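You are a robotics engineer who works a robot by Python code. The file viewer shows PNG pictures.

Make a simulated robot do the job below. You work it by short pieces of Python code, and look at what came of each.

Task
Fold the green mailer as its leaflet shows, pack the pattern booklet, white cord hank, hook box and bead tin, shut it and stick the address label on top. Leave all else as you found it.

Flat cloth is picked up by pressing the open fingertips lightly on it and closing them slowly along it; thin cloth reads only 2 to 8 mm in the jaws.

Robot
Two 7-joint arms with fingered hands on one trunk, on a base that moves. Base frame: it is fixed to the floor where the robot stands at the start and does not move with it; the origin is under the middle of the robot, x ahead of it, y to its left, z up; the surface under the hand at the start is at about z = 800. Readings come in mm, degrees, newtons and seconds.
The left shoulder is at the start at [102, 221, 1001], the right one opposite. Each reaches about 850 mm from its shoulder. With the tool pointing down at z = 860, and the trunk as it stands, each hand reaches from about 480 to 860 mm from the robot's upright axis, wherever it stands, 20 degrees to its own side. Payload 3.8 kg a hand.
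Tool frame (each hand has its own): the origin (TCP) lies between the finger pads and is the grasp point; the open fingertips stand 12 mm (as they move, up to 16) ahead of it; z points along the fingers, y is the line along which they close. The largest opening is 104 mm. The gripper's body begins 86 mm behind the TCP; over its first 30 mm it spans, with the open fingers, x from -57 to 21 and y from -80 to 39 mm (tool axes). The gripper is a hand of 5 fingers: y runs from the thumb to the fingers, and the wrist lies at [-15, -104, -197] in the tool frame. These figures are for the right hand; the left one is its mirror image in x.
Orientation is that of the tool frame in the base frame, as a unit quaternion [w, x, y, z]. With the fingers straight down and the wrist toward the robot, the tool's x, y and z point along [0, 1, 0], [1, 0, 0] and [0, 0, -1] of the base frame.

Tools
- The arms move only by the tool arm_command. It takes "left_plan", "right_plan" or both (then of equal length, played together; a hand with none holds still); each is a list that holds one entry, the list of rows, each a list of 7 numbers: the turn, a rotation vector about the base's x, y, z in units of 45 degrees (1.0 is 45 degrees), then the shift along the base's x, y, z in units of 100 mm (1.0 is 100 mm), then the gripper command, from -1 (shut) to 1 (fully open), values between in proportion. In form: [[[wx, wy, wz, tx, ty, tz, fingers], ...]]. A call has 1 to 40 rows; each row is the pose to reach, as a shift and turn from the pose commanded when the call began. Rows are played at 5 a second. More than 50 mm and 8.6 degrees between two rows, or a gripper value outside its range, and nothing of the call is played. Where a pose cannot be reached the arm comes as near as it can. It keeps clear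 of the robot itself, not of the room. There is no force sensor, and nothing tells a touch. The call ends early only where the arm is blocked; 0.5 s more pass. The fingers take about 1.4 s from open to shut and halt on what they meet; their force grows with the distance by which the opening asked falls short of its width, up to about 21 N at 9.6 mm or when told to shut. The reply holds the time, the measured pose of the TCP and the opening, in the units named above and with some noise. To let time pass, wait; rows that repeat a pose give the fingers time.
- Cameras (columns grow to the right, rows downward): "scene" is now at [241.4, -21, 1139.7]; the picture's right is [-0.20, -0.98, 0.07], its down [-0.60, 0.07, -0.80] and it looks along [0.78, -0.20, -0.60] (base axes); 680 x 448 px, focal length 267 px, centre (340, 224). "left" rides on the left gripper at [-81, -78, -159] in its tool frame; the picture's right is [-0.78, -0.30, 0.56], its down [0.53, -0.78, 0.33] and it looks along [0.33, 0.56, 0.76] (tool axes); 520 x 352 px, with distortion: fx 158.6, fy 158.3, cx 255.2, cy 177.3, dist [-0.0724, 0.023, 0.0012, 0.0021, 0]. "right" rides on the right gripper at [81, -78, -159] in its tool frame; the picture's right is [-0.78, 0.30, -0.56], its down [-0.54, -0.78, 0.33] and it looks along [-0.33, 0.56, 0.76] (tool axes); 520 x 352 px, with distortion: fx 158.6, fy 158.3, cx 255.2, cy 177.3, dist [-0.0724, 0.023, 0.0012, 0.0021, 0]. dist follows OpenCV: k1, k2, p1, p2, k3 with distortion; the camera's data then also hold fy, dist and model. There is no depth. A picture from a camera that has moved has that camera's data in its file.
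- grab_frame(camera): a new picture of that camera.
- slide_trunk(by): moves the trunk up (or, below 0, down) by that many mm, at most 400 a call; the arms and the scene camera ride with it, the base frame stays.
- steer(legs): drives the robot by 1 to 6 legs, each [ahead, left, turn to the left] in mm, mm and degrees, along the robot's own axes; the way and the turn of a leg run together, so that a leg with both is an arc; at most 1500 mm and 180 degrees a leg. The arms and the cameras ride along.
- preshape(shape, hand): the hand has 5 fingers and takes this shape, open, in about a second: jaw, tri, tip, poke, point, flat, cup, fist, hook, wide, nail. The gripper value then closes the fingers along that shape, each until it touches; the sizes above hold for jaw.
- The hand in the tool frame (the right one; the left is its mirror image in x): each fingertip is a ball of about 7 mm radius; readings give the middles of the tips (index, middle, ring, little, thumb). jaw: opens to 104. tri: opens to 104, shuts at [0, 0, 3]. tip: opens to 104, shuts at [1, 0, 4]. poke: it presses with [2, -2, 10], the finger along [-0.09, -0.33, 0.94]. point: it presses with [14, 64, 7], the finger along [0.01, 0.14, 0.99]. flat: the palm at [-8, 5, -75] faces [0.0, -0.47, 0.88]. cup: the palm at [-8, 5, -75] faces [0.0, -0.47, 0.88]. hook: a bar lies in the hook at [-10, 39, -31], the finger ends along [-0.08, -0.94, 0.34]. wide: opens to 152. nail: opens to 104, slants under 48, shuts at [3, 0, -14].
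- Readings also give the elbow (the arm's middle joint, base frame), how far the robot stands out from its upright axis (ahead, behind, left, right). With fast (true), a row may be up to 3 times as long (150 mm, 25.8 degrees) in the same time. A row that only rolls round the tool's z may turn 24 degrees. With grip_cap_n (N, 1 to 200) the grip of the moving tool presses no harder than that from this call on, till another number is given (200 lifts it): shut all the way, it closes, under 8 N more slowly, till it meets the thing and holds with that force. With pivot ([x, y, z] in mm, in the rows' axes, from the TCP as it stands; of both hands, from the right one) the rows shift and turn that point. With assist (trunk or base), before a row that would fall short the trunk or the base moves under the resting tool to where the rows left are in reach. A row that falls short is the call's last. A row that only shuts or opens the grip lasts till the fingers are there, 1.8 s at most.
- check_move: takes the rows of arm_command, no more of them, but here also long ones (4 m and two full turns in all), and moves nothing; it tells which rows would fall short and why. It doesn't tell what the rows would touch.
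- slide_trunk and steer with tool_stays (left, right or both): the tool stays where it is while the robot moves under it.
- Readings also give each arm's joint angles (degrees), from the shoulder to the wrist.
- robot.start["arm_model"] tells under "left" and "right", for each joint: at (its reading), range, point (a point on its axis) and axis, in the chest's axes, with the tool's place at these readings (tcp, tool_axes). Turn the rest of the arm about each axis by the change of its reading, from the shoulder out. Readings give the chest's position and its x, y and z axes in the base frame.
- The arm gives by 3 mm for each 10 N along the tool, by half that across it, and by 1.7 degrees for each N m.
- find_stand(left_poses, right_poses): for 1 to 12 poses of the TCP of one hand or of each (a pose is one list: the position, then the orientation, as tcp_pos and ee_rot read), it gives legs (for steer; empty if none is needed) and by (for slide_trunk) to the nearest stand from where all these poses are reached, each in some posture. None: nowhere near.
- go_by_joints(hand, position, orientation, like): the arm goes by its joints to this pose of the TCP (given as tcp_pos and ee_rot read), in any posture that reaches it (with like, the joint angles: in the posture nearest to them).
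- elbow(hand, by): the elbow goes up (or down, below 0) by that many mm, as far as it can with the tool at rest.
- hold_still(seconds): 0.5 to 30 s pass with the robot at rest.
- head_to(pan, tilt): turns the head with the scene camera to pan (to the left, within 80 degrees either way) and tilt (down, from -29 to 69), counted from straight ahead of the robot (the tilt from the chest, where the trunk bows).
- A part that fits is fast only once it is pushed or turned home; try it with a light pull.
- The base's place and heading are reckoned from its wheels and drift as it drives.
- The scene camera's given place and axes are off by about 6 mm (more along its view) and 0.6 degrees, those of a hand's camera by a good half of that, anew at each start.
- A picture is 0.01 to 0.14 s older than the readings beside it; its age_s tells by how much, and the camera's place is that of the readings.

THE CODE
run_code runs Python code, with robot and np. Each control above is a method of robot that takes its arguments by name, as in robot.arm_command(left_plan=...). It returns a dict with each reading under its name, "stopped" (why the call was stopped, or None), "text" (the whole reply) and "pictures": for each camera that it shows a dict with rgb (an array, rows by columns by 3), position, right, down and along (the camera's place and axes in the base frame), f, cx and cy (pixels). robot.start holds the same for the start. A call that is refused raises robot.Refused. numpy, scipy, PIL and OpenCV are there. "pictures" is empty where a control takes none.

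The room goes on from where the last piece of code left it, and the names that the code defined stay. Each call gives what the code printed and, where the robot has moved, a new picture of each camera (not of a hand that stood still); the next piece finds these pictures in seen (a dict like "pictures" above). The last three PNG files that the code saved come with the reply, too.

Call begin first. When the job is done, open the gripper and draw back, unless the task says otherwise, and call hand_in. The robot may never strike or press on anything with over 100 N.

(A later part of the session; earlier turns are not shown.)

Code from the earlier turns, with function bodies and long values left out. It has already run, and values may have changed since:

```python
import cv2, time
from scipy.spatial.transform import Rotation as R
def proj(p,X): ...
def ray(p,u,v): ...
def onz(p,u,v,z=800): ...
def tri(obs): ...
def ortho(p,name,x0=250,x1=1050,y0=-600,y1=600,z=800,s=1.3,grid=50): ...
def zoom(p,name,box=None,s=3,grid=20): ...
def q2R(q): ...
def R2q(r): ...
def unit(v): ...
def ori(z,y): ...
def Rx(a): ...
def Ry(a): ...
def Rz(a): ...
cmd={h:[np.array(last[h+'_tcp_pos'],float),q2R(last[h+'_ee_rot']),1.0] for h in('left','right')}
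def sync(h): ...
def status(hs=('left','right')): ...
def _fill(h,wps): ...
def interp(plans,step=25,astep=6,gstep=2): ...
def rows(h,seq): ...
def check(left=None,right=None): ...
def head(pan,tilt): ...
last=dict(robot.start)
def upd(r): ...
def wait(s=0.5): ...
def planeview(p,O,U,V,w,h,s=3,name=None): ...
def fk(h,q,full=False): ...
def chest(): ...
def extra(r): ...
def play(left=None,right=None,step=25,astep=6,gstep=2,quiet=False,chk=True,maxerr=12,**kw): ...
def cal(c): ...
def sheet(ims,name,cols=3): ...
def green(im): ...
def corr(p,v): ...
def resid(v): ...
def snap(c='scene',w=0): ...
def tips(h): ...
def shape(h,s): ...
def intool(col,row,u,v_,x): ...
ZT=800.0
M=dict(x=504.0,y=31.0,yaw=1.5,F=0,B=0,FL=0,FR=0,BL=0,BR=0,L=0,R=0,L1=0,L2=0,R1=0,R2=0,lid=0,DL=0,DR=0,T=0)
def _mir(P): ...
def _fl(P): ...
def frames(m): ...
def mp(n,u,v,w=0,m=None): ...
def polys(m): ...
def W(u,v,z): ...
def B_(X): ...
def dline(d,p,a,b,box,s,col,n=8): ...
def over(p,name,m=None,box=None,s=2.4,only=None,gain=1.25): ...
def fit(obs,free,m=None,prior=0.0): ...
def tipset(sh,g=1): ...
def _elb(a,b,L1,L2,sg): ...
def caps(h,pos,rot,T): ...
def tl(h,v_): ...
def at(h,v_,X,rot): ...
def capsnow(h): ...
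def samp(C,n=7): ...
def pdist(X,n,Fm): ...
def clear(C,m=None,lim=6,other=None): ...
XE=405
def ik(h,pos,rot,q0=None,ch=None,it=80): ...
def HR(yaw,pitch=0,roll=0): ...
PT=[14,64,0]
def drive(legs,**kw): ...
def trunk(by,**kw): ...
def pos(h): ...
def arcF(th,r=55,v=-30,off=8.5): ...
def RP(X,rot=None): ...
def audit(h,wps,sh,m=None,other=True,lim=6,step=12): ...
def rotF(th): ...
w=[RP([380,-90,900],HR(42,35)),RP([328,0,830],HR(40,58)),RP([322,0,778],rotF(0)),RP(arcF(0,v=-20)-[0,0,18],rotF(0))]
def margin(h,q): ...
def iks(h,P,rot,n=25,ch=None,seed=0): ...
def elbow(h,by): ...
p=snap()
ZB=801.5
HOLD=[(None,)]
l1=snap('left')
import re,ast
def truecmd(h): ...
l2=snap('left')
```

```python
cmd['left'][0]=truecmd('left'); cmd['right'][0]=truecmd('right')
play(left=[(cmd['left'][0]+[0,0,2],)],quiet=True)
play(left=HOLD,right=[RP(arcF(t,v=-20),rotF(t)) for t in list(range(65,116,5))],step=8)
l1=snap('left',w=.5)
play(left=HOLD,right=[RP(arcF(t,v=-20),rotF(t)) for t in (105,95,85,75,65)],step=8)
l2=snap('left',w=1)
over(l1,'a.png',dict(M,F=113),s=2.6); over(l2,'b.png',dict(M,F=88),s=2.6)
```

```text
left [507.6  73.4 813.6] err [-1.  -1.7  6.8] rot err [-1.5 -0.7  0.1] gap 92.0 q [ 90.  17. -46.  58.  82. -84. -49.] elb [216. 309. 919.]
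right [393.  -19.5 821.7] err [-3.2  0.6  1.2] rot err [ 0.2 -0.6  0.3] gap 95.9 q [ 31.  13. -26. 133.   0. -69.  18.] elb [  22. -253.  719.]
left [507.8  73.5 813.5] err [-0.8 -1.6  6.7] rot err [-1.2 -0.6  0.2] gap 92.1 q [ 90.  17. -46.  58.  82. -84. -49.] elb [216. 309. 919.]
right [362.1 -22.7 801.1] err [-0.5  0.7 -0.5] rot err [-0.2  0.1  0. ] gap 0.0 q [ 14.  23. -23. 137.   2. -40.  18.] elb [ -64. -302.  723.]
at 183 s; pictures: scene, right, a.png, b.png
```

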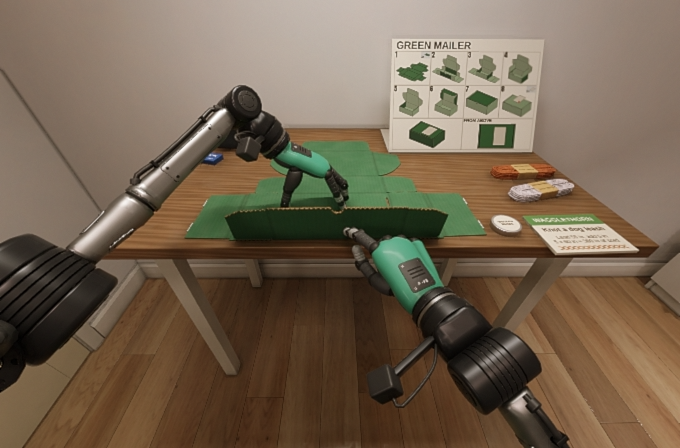

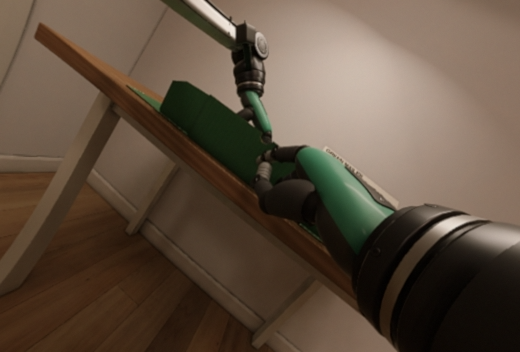

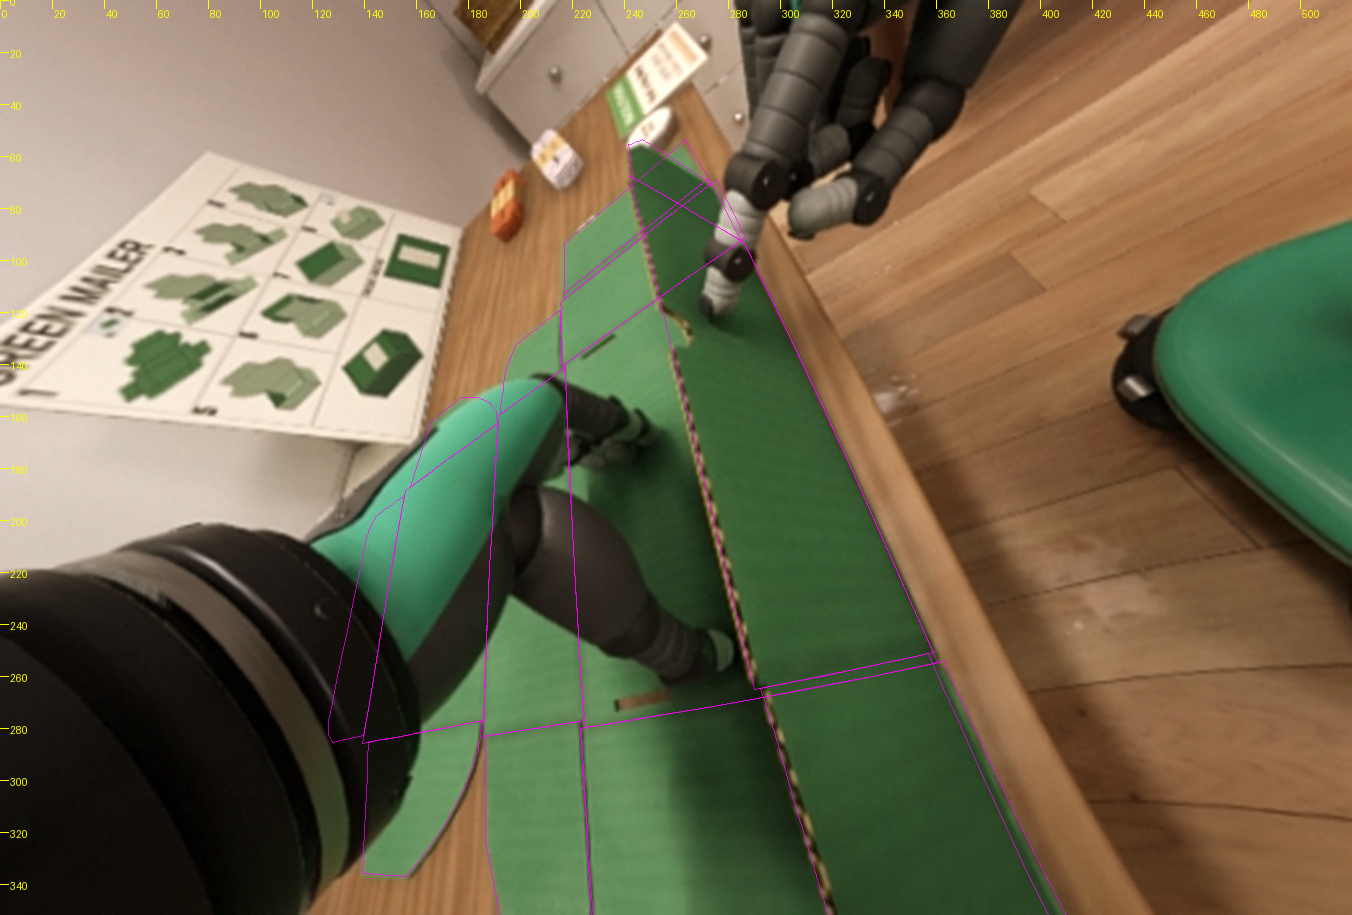

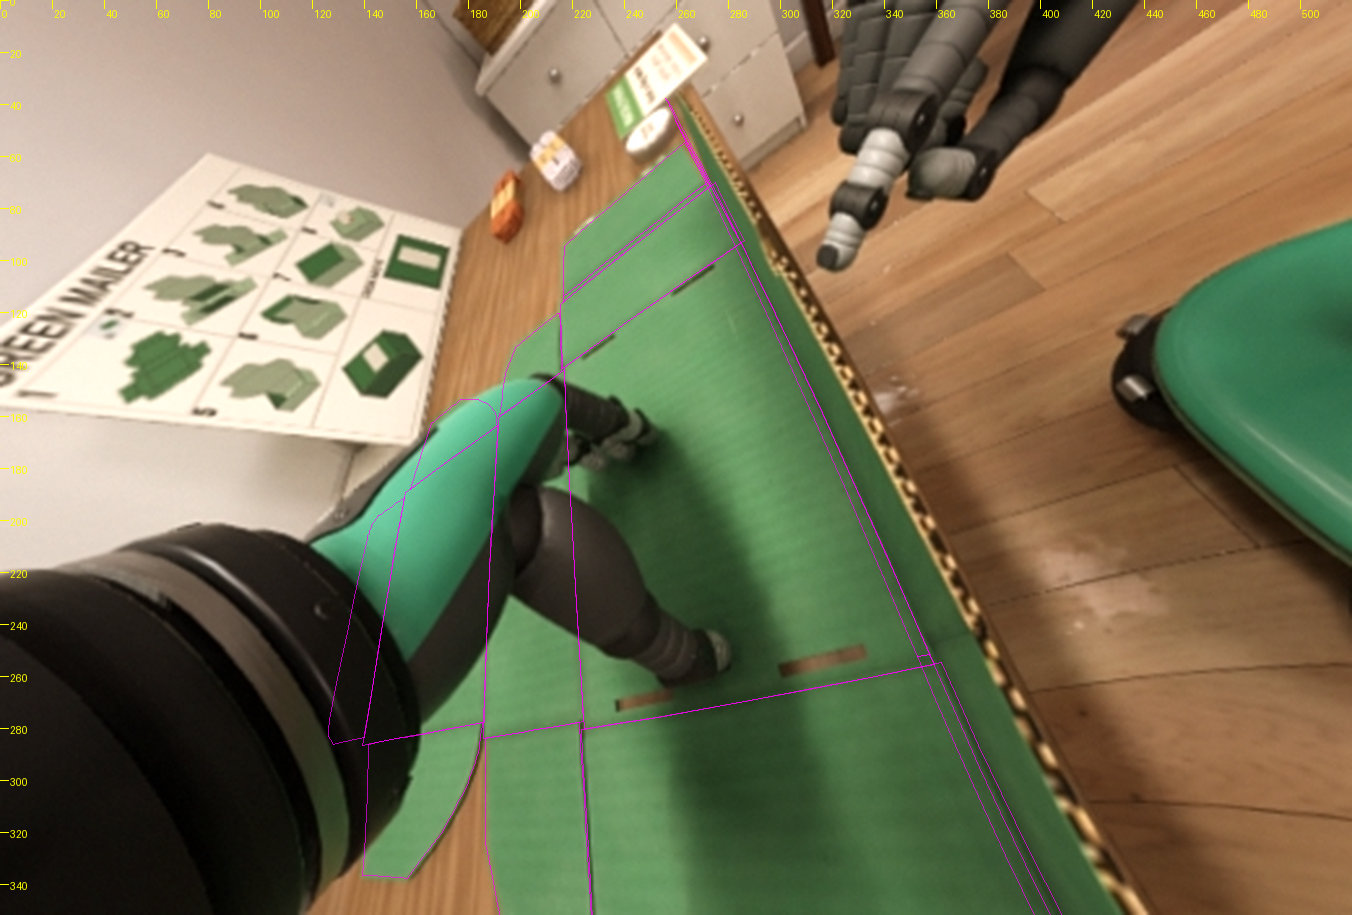

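```python
play(left=HOLD,right=[RP(arcF(t,v=-20),rotF(t)) for t in list(range(73,129,5))],step=8)
l1=snap('left',w=.5)
play(left=HOLD,right=[RP(arcF(t,v=-20),rotF(t)) for t in (115,105,95,85,75,65)],step=8)
l2=snap('left',w=1); l3=snap('left',w=10)
bx=(220,100,480,352)
sheet([over(l1,None,dict(M,F=126),bx,2),over(l2,None,dict(M,F=88),bx,2),over(l3,None,dict(M,F=88),bx,2)],'a.png')
for i in range(6):
    play(left=[(cmd['left'][0]+[0,0,2],)],quiet=True); wait(.5); print(cmd['left'][0][2],pos('left'),np.degrees((q2R(last['left_ee_rot'])*cmd['left'][1].inv()).as_rotvec()))
```

```text
left [507.9  73.1 813.1] err [-0.7 -2.   6.3] rot err [-1.1 -0.4  0.1] gap 91.9 q [ 90.  17. -46.  58.  82. -84. -49.] elb [212. 306. 918.]
right [405.1 -19.1 821.2] err [ 0.2 -0.5  2.2] rot err [-0.1 -0.7  0.2] gap 0.0 q [ 36.  13. -28. 130.  -0. -74.  21.] elb [  43. -250.  728.]
left [507.9  72.9 813.5] err [-0.7 -2.2  6.7] rot err [-1.2 -0.5  0.1] gap 93.6 q [ 90.  17. -46.  58.  82. -84. -49.] elb [217. 308. 920.]
right [362.5 -23.7 801.5] err [-0.1 -0.3 -0.1] rot err [-0.3  0.1 -0.1] gap 0.0 q [ 15.  25. -24. 137.   1. -40.  20.] elb [ -60. -311.  727.]
808.8 [508.2  73.3 813.9] [-1.2 -0.5 -0. ]
810.8 [509.4  73.3 813.7] [-1.1 -0.4 -0.2]
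812.8 [508.2  74.5 813.8] [-0.6 -0.2 -0. ]
814.8 [509.   74.8 813.1] [-0.4  0.1 -0.1]
816.8 [508.   75.1 816.5] [-0.   0.1 -0. ]
818.8 [508.2  75.6 818.7] [-0.   0.1 -0. ]
at 212 s; pictures: scene, left, a.png
```

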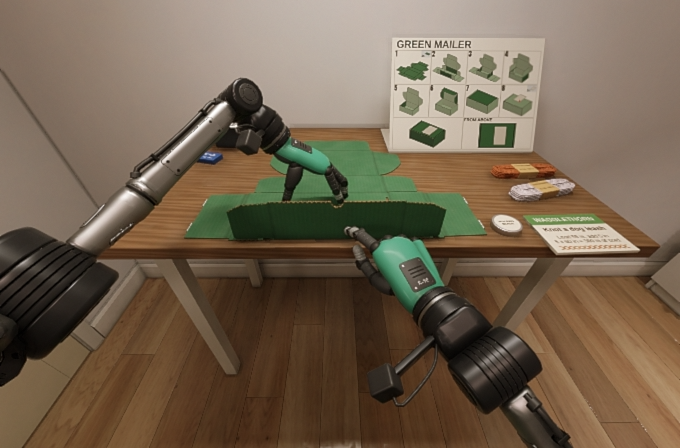

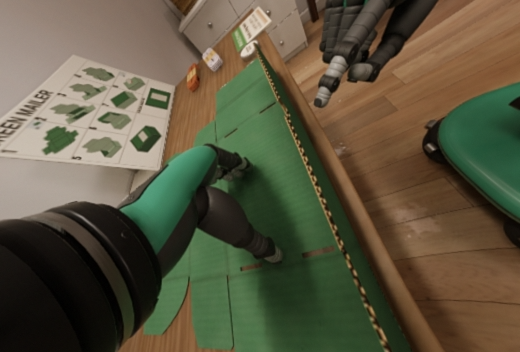

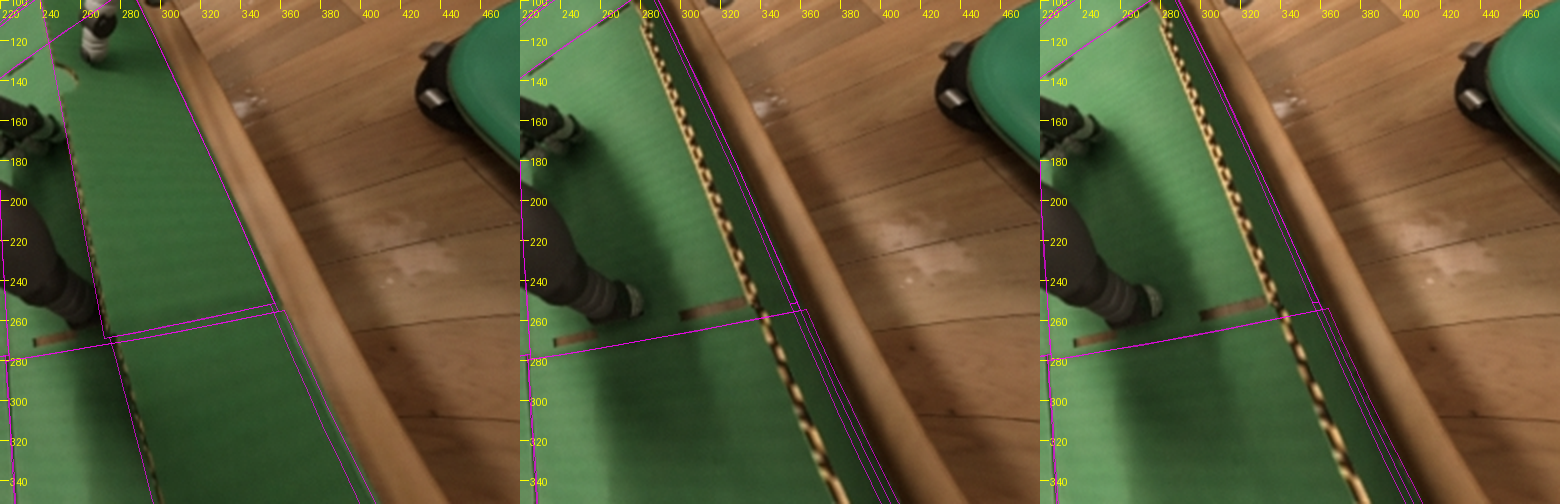

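```python
M['F']=93
play(left=[(W(5,45,810.5),)],quiet=True)
play(left=HOLD,right=[RP([375,-40,880],HR(20,40)),([400,-70,930],HR(5,15))],maxerr=15)
shape('right','tri')
rP=HR(1.5,5)
w=[(W(-76,-72,925),rP,-.55),(W(-74,-72,868),rP,-.55)]
audit('right',w,'tri')
play(left=HOLD,right=w)
p=snap(w=.5); l=snap('left'); over(p,'a.png',box=(140,60,540,320),s=4); over(l,'b.png',s=2.6)
```

```text
CHECK (8 rows): right hand would fall short: row 2, 3, 4, 5 (row 2: joint 4 at its end (1 is at the shoulder); short by 8.0 mm and 1.0 degrees; another posture of the arm reaches the last pose; with assist the robot looks for a place from which the rows are in reach)
left fingertips at the last pose, as now bent (base frame): [[512.0, 18.0, 807.0], [530.0, 20.0, 806.0], [546.0, 22.0, 810.0], [560.0, 28.0, 829.0], [497.0, 135.0, 808.0]]
right fingertips at the last pose, as now bent (base frame): [[459.0, -51.0, 946.0], [379.0, -81.0, 983.0], [376.0, -97.0, 988.0], [376.0, -109.0, 992.0], [420.0, -50.0, 964.0]]
Traceback (most recent call last):
  File "code30", line 4, in <module>
    play(left=HOLD,right=[RP([375,-40,880],HR(20,40)),([400,-70,930],HR(5,15))],maxerr=15)
    ~~~~^^^^^^^^^^^^^^^^^^^^^^^^^^^^^^^^^^^^^^^^^^^^^^^^^^^^^^^^^^^^^^^^^^^^^^^^^^^^^^^^^^
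  File "code9", line 9, in play
    print('CHECK (%d rows):'%len(idx),t); raise RuntimeError('not in reach, nothing moved')
                                          ^^^^^^^^^^^^^^^^^^^^^^^^^^^^^^^^^^^^^^^^^^^^^^^^^
RuntimeError: not in reach, nothing moved
at 213 s; pictures: scene, left
```

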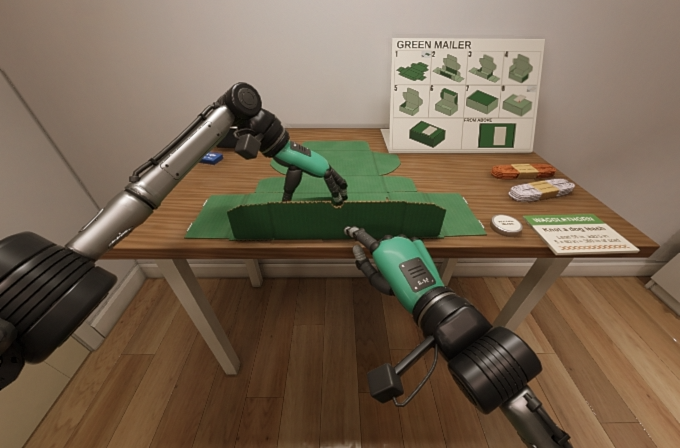

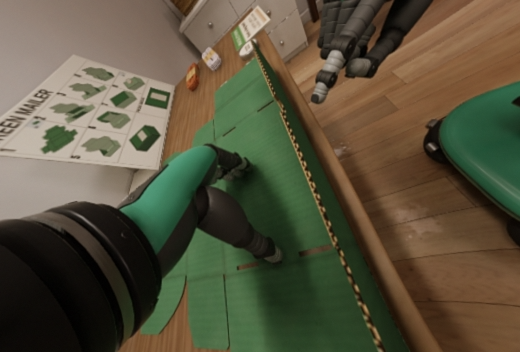

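```python
w=[RP([392,0,895],HR(32,42)),RP([450,-20,925],HR(25,25)),([425,-55,935],HR(8,8))]
audit('right',w,'point')
play(left=HOLD,right=w,maxerr=15)
shape('right','tri')
rP=HR(1.5,5)
w=[(W(-76,-72,925),rP,-.55),(W(-74,-72,868),rP,-.55)]
audit('right',w,'tri')
play(left=HOLD,right=w[:1]); wait(1); play(left=HOLD,right=w[1:],step=15)
p=snap(w=.5); l=snap('left'); over(p,'a.png',box=(140,60,540,320),s=4); over(l,'b.png',s=2.6)
```

```text
audit 16 {}
left [507.4  76.7 813.3] err [-0.4  0.6  2.8] rot err [-0.7 -0.2  0.1] gap 103.7 q [ 90.  17. -46.  58.  81. -85. -49.] elb [210. 311. 916.]
right [424.4 -55.4 934.5] err [-0.6 -0.4 -0.5] rot err [ 0.1  0.2 -0. ] gap 0.0 q [  77.   18.  -31.  112.   29. -109.   34.] elb [ 191. -270.  866.]
right tri 98.1 [[8.9, 56.8, 3.1], [-9.3, 55.8, 6.0], [-24.0, -8.3, -55.6], [-36.6, -9.5, -63.2], [2.6, -55.8, 2.8]]
audit 7 {}
left [507.4  76.7 813.5] err [-0.4  0.6  3. ] rot err [-0.7 -0.2  0.1] gap 103.9 q [ 90.  17. -46.  58.  81. -85. -49.] elb [212. 310. 920.]
right [429.3 -41.6 923.1] err [-0.6  1.4 -1.9] rot err [-0.1 -0.  -0. ] gap 54.2 q [  79.   15.  -35.  108.   25. -112.   40.] elb [ 193. -258.  872.]
left [507.3  76.7 813.3] err [-0.5  0.6  2.8] rot err [-0.7 -0.2  0.1] gap 103.7 q [ 90.  17. -46.  58.  81. -85. -49.] elb [216. 310. 918.]
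right [431.  -42.3 867.8] err [-0.9  0.6 -0.2] rot err [-0.1  0.1 -0. ] gap 22.4 q [  72.   17.  -37.  110.   22. -106.   41.] elb [ 174. -267.  842.]
at 221 s; pictures: scene, right, a.png, b.png
```

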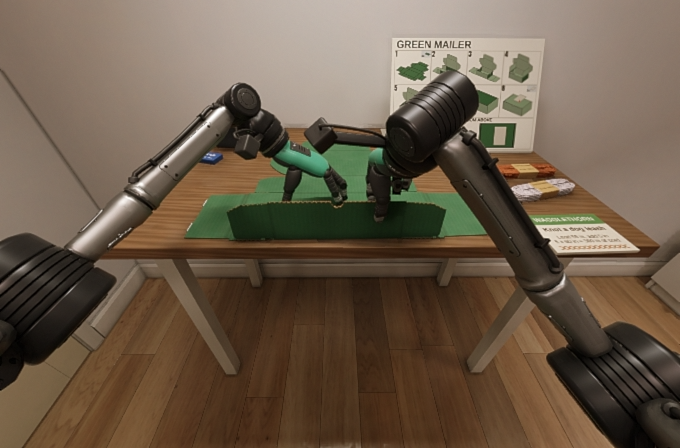

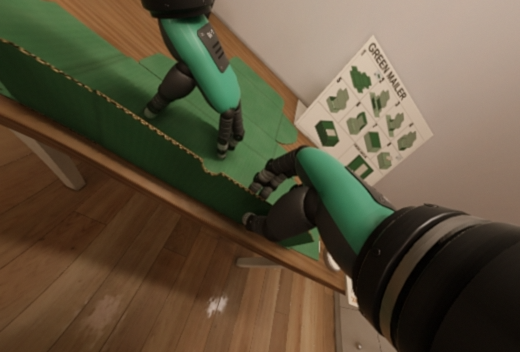

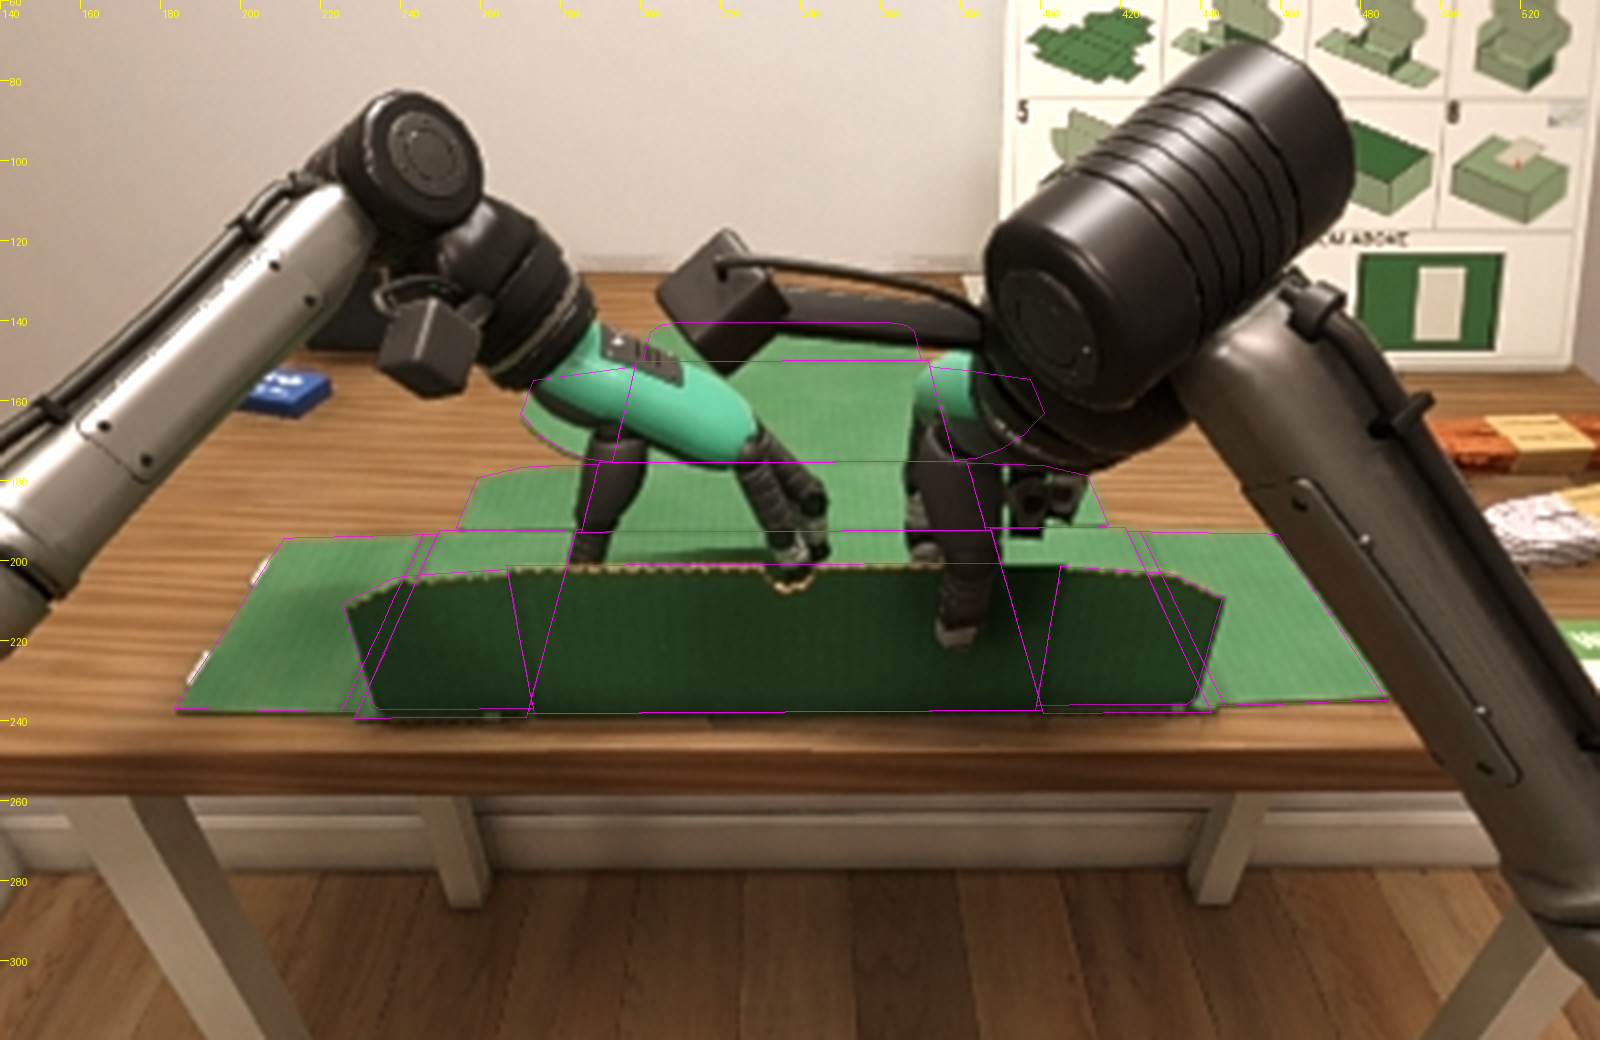

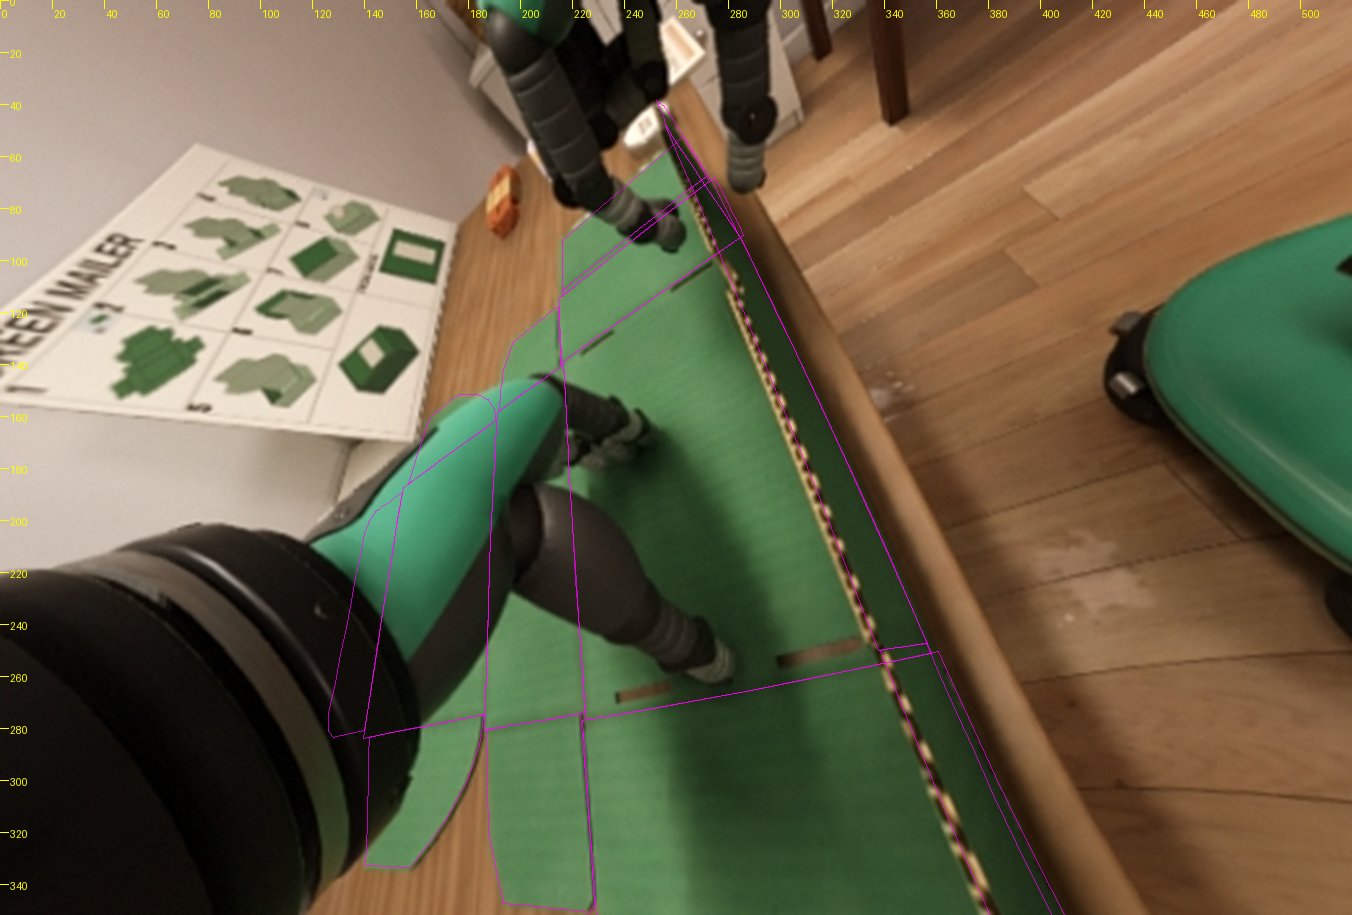

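```python
def edge_angle(p,n,a,b,key,rng,m=None):
    m=dict(m or M); img=p['rgb'].astype(np.float32); sc=np.minimum(img[...,0],img[...,1]*1.0)-0.0*img[...,2]; sc=np.where(img[...,0]>0.9*img[...,1],sc,0).astype(np.float32); out=[]
    for t in rng:
        m[key]=t; uv=proj(p,np.linspace(mp(n,*a,m=m),mp(n,*b,m=m),60)).astype(np.float32)
        out.append(cv2.remap(sc,uv[None,:,0]-.5,uv[None,:,1]-.5,cv2.INTER_LINEAR).mean())
    return float(rng[int(np.argmax(out))])
def Fang(): return edge_angle(snap('left',w=.5),'F',(-155.8,30),(-155.8,150),'F',np.arange(55,130,.5))
print(Fang())
def pullF(th): return (at('right',[0,18.5,4],arcF(th,r=62,v=-72,off=-8.5),rP),rP)
home=(cmd['right'][0].copy(),rP)
for th in (72,62,56):
    play(left=HOLD,right=[pullF(t) for t in np.linspace(90,th,5)],step=8,quiet=True); a=Fang()
    play(left=HOLD,right=[pullF(t) for t in np.linspace(th,97,5)],step=8,quiet=True); b=Fang(); print(th,a,b)
    if b<89.5: break
l=snap('left'); M['F']=b; over(l,'b.png',s=2.6)
```

```text
81.0
72 74.5 83.0
at 225 s; pictures: scene, right, b.png
```

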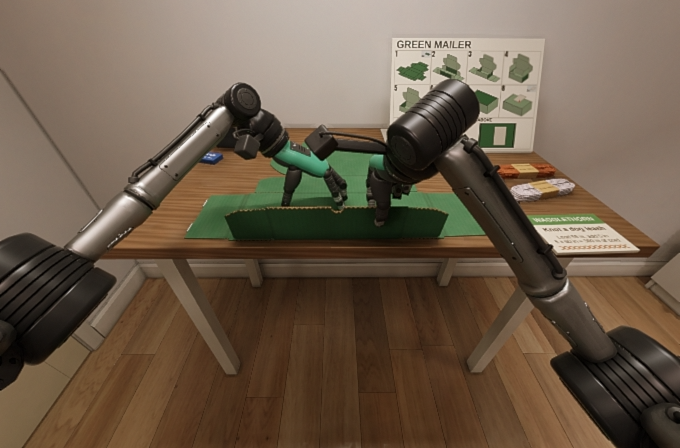

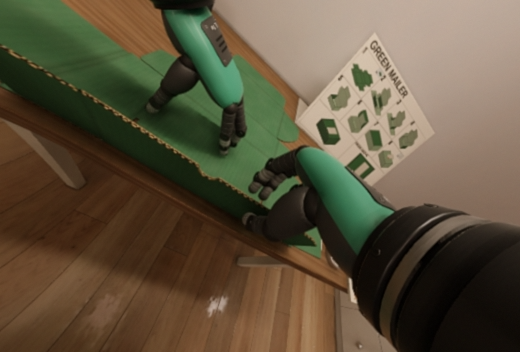

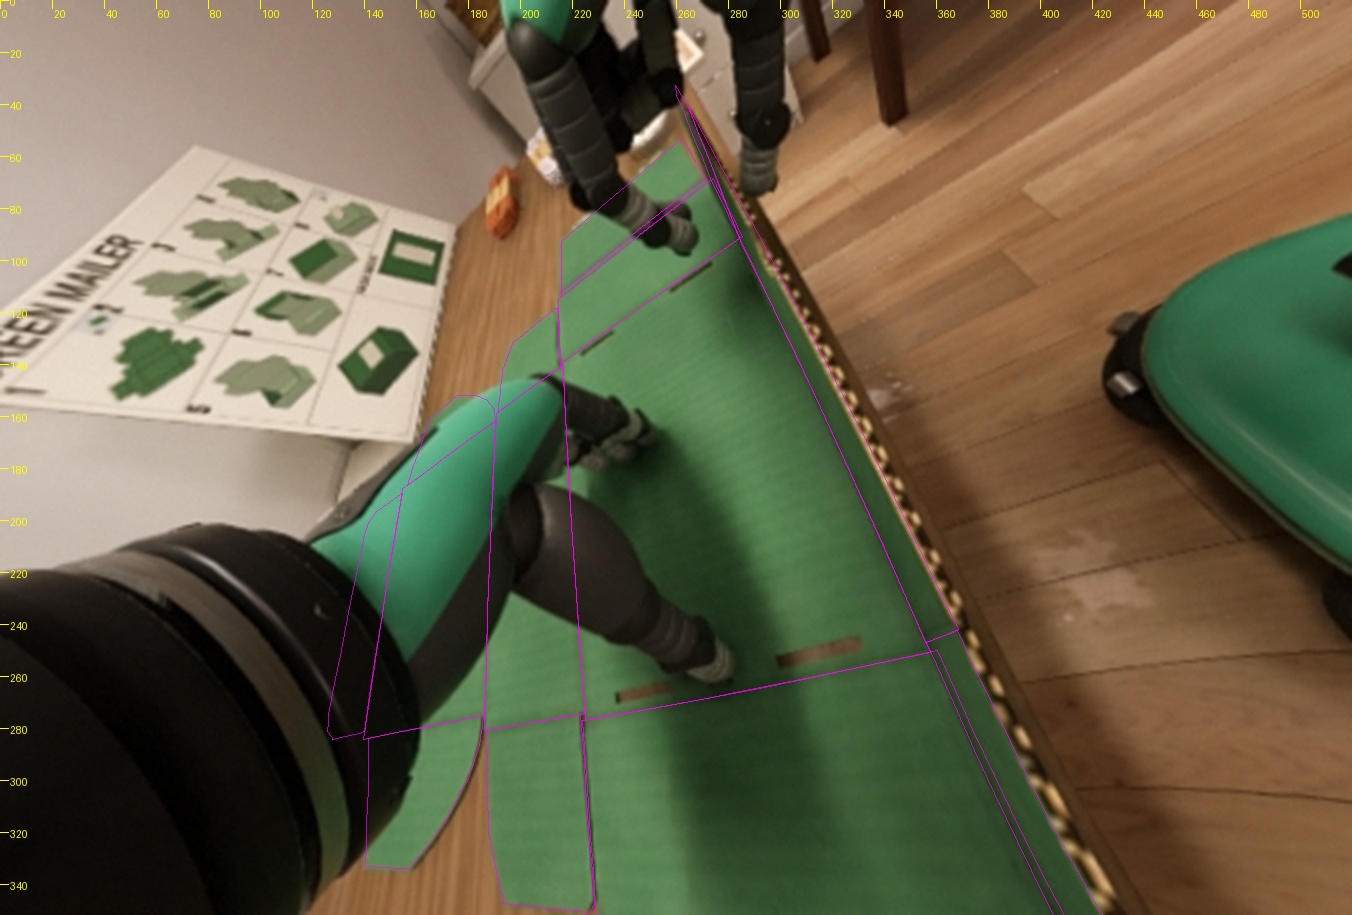

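```python
def edge_angle(p,n,a,b,key,rng,m=None):
    m=dict(m or M); img=p['rgb'].astype(np.float32); sc=np.where((img[...,0]>0.95*img[...,1])&(img[...,0]<1.35*img[...,1]),img[...,1],0).astype(np.float32)
    hf=np.abs(img[...,1]-cv2.GaussianBlur(img[...,1],(0,0),2)); sc=cv2.GaussianBlur(hf*(sc>0),(0,0),1); out=[]
    for t in rng:
        m[key]=t; uv=proj(p,np.linspace(mp(n,*a,m=m),mp(n,*b,m=m),60)).astype(np.float32)
        out.append(cv2.remap(sc,uv[None,:,0]-.5,uv[None,:,1]-.5,cv2.INTER_LINEAR).mean())
    return float(rng[int(np.argmax(out))])
print(Fang())
def pushF(th): return (at('right',[0,-18.5,3],arcF(th,r=62,v=-72,off=8.5),rP),rP)
for th in (92,100,108,116):
    play(left=HOLD,right=[pushF(t) for t in np.linspace(82,th,4)],step=8,quiet=True); a=Fang()
    play(left=HOLD,right=[pushF(t) for t in np.linspace(th,78,4)],step=8,quiet=True); b=Fang(); print(th,a,b)
    if b>86: break
l=snap('left'); M['F']=b; over(l,'b.png',s=2.6)
```

```text
82.0
92 89.5 90.5
at 229 s; pictures: scene, b.png
```

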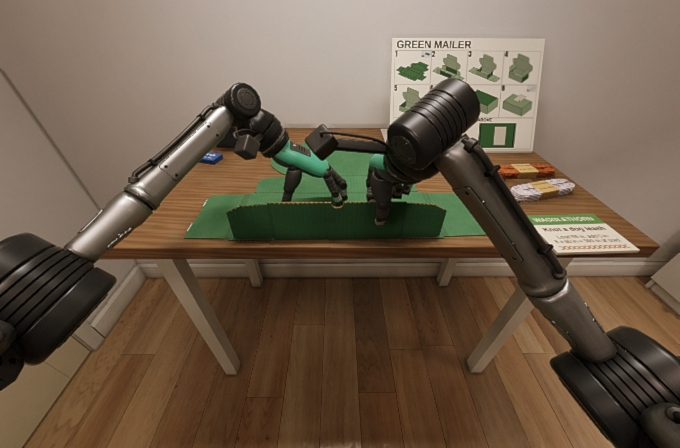

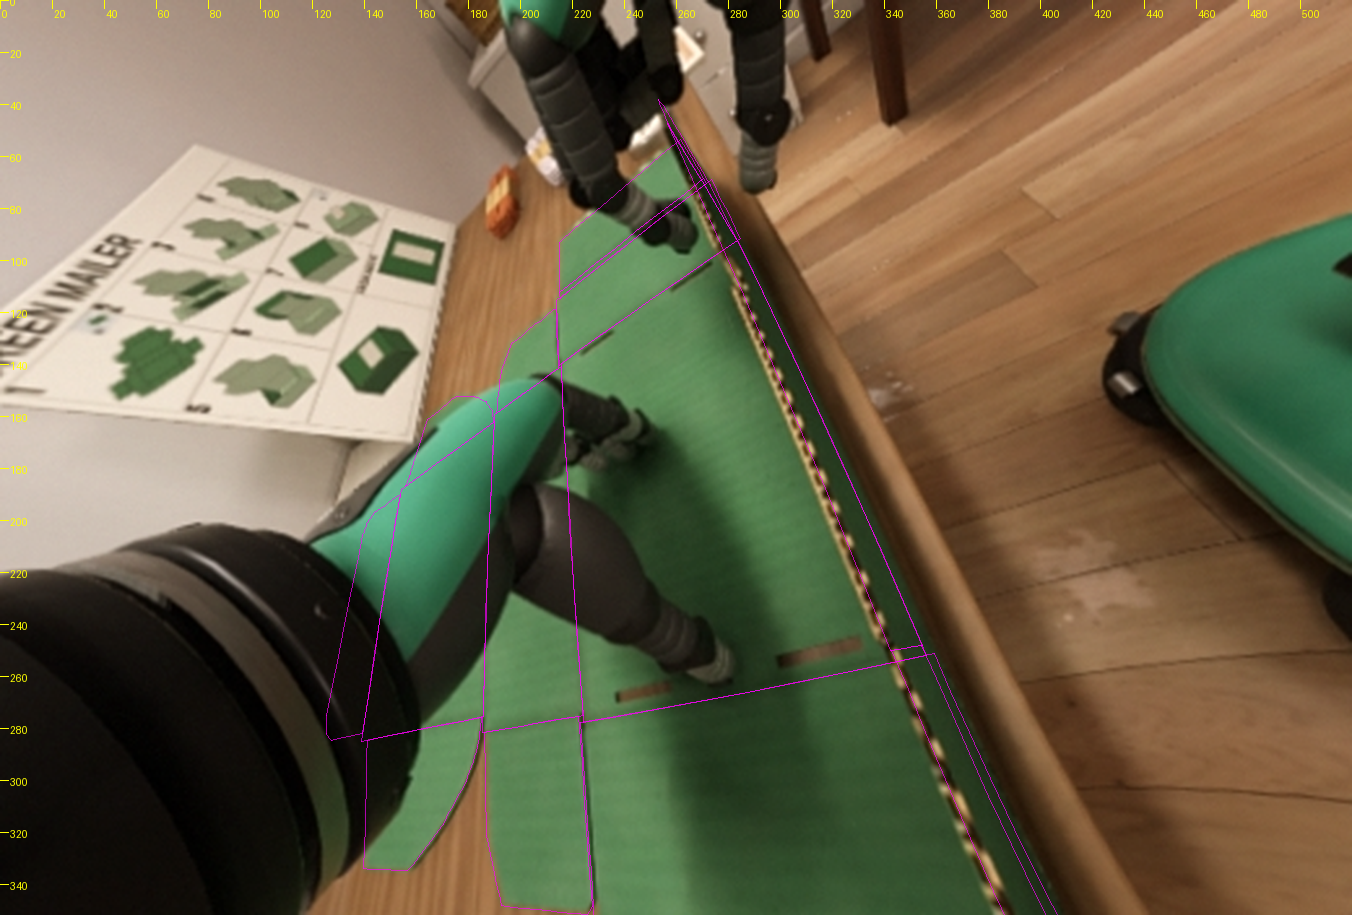

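```python
play(left=[(W(5,45,830),),(W(5,90,930),),([470,260,960],HR(-70,15))],right=[(W(-76,-72,872),),(W(-76,-72,935),),(None,)])
M['F']=90
def chest_at(x,y,hd=0,dz=0):
    c,C=chest(); X,Y,H=last['robot x, y, heading']; Rr=Rz(hd-H).as_matrix()
    return Rr@(c-[X,Y,0])+[x,y,dz],Rr@C
def tilted(m0,al):
    # blank m0 (flat on the table) tipped by al about the table's edge
    m=dict(m0); piv=np.array([XE,m0['y'],ZT]); o=np.array([m0['x'],m0['y'],ZB]); o2=piv+Ry(-al).apply(o-piv)
    m.update(x=o2[0],y=o2[1],z=o2[2]-ZB,pitch=-al); return m
Md=dict(M,x=M['x']-74)
def onbase(m,u,v,w,rot):
    A,t=frames(m)['base']; return (A@np.array([u,v,w])+t,R.from_matrix(A)*rot)
for X in(-110,-70,-30):
    ch=chest_at(X,26); q=None; print('robot',X)
    for m in(M,Md,tilted(Md,18),tilted(Md,35)):
        q,e,el=ik('right',*onbase(m,-12,10,12,HR(10)),q,ch); print(' R',round(e),q.round(),el.round())
    q=None
    for m,bb,yw in((tilted(Md,35),-3,-90),(Md,70,-95),(Md,100,-105),(Md,125,-110)):
        m=dict(m,B=bb); rot=HR(yw,45); P=at('left',PT,mp('B',141,85,-9,m),rot)
        q,e,el=ik('left',P,rot,q,ch); print(' L',round(e),q.round(),el.round(),clear(caps('left',P,rot,tipset('point')),m))
```

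```text
left [467.5 260.9 958.4] err [-2.5  0.9 -1.6] rot err [ 0.1 -0.  -0.1] gap 104.0 q [ 88.  41. -26.  73.  96. -94. -44.] elb [158. 428. 934.]
right [431.2 -42.7 932.4] err [ 1.3  0.3 -2.6] rot err [-0.1  0.1  0. ] gap 24.7 q [  80.   14.  -34.  107.   25. -113.   39.] elb [ 197. -253.  874.]
robot -110
 R 0 [ 72.   9. -44.  99.  22. -99.  37.] [ 234. -221.  832.]
 R 0 [  66.   11.  -46.  115.   21. -107.   43.] [ 215. -234.  809.]
 R 0 [ 62.  18. -54. 126.   5. -98.  48.] [ 195. -266.  795.]
 R 0 [ 58.  25. -64. 132. -16. -89.  55.] [ 174. -295.  787.]
 L 0 [ 81.  22. -21.  40. 112. -95. -82.] [247. 343. 886.] {'B': ('index2', -7.1), 'BL': ('index1', -2.7), 'lid': ('index2', -2.1), 'DL': ('palm', -4.4)}
 L 0 [  86.   18.  -24.   24.  111. -101.  -92.] [262. 322. 909.] {'B': ('index2', -0.3), 'BL': ('thumb2', 0.4), 'lid': ('index2', -0.2), 'DL': ('index1', -2.5)}
 L 1 [  95.   13.  -27.    9.  108. -112. -100.] [275. 302. 939.] {'B': ('index2', 0.9), 'BL': ('thumb2', 6.0)}
 L 76 [  99.   12.  -85.    4.  162. -113. -105.] [278. 277. 937.] {'B': ('index2', 0.9)}
robot -70
 R 0 [  68.   10.  -44.  108.   22. -103.   41.] [ 263. -229.  818.]
 R 0 [  63.   12.  -47.  122.   20. -112.   47.] [ 246. -236.  798.]
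 R 0 [  61.   19.  -57.  133.    3. -104.   51.] [ 229. -269.  791.]
 R 0 [ 59.  26. -69. 138. -19. -95.  57.] [ 213. -298.  788.]
 L 0 [ 69.  27. -18.  61. 115. -91. -75.] [250. 370. 843.] {'B': ('index2', -7.1), 'BL': ('index1', -2.7), 'lid': ('index2', -2.1), 'DL': ('palm', -4.4)}
 L 0 [ 70.  25. -20.  54. 115. -96. -81.] [259. 360. 847.] {'B': ('index2', -0.3), 'BL': ('thumb2', 0.4), 'lid': ('index2', -0.2), 'DL': ('index1', -2.5)}
 L 0 [  74.   23.  -22.   51.  116. -105.  -82.] [269. 351. 857.] {'B': ('index2', 0.9), 'BL': ('thumb2', 6.0)}
 L 0 [  71.   24.  -23.   54.  118. -108.  -82.] [262. 352. 847.] {'B': ('index2', 0.9)}
robot -30
 R 0 [  65.   11.  -46.  116.   21. -108.   44.] [ 293. -234.  807.]
 R 0 [  71.   20.  -57.  129.   30. -112.   61.] [ 304. -272.  833.]
 R 0 [  72.   24.  -69.  139.   10. -108.   66.] [ 298. -293.  835.]
 R 4 [  72.   26.  -83.  142.  -16. -106.   69.] [ 291. -300.  830.]
 L 0 [ 59.  32. -16.  76. 117. -87. -70.] [256. 392. 819.] {'B': ('index2', -7.1), 'BL': ('index1', -2.7), 'lid': ('index2', -2.1), 'DL': ('palm', -4.4)}
 L 0 [ 60.  30. -18.  70. 118. -92. -75.] [263. 383. 818.] {'B': ('index2', -0.3), 'BL': ('thumb2', 0.4), 'lid': ('index2', -0.2), 'DL': ('index1', -2.5)}
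 L 0 [  63.   29.  -20.   68.  120. -101.  -76.] [274. 376. 825.] {'B': ('index2', 0.9), 'BL': ('thumb2', 6.0)}
 L 0 [  61.   29.  -20.   70.  121. -104.  -77.] [267. 376. 819.] {'B': ('index2', 0.9)}
at 232 s; pictures: scene, right, left
```

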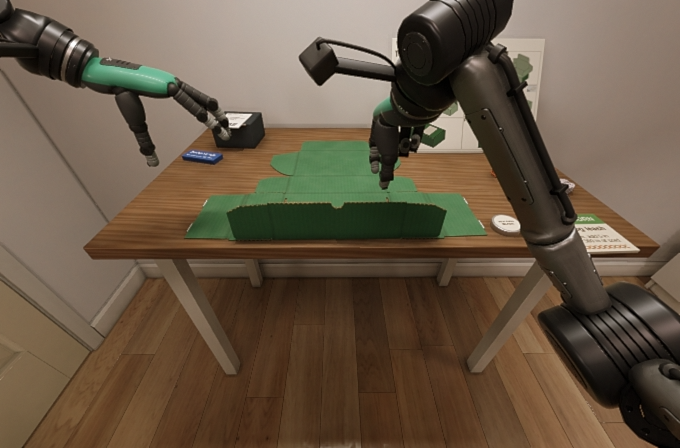

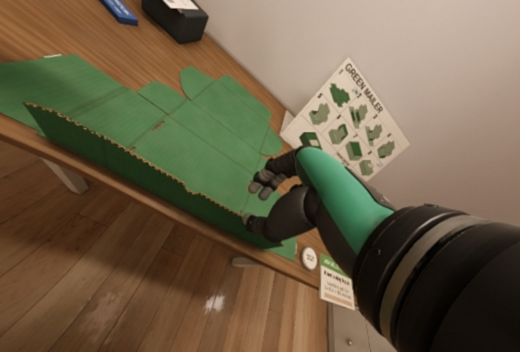

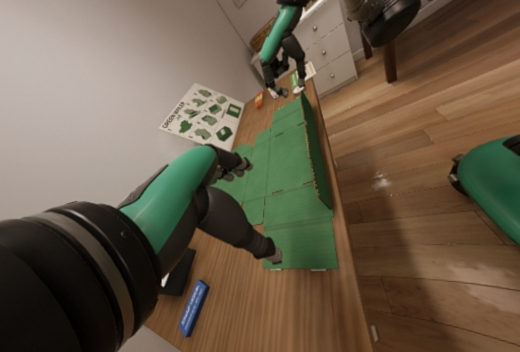

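```python
trunk(70)
drive([[105,0,0]])
head(0,32)
p=snap(w=.5); over(p,'a.png',s=2.4); status(); print(p['position'],last['chest position'])
```

```text
None []
[-134.8, 24.1, 1088.5] [[0.9755, -0.0031, -0.2202], [0.0031, 1.0, 0.0], [0.2202, -0.0006, 0.9755]] [-165.0, 291.0]
None [] [-62.2, 25.8, 0.2]
left [ 574.1  261.8 1029.9] err [0.1 0.  0. ] rot err [0. 0. 0.] gap 104.0 q [  82.   30.  -16.   62.   82. -100.  -50.] elb [ 259.  384. 1015.]
right [ 535.4  -40.3 1003.6] err [0.1 0.  0. ] rot err [0. 0. 0.] gap 24.7 q [  70.    8.  -29.  101.   16. -110.   31.] elb [ 268. -219.  946.]
[ 114.3   21.5 1216.3] [-30.0, 26.2, 1088.7]
at 239 s; pictures: scene, right, left, a.png
```

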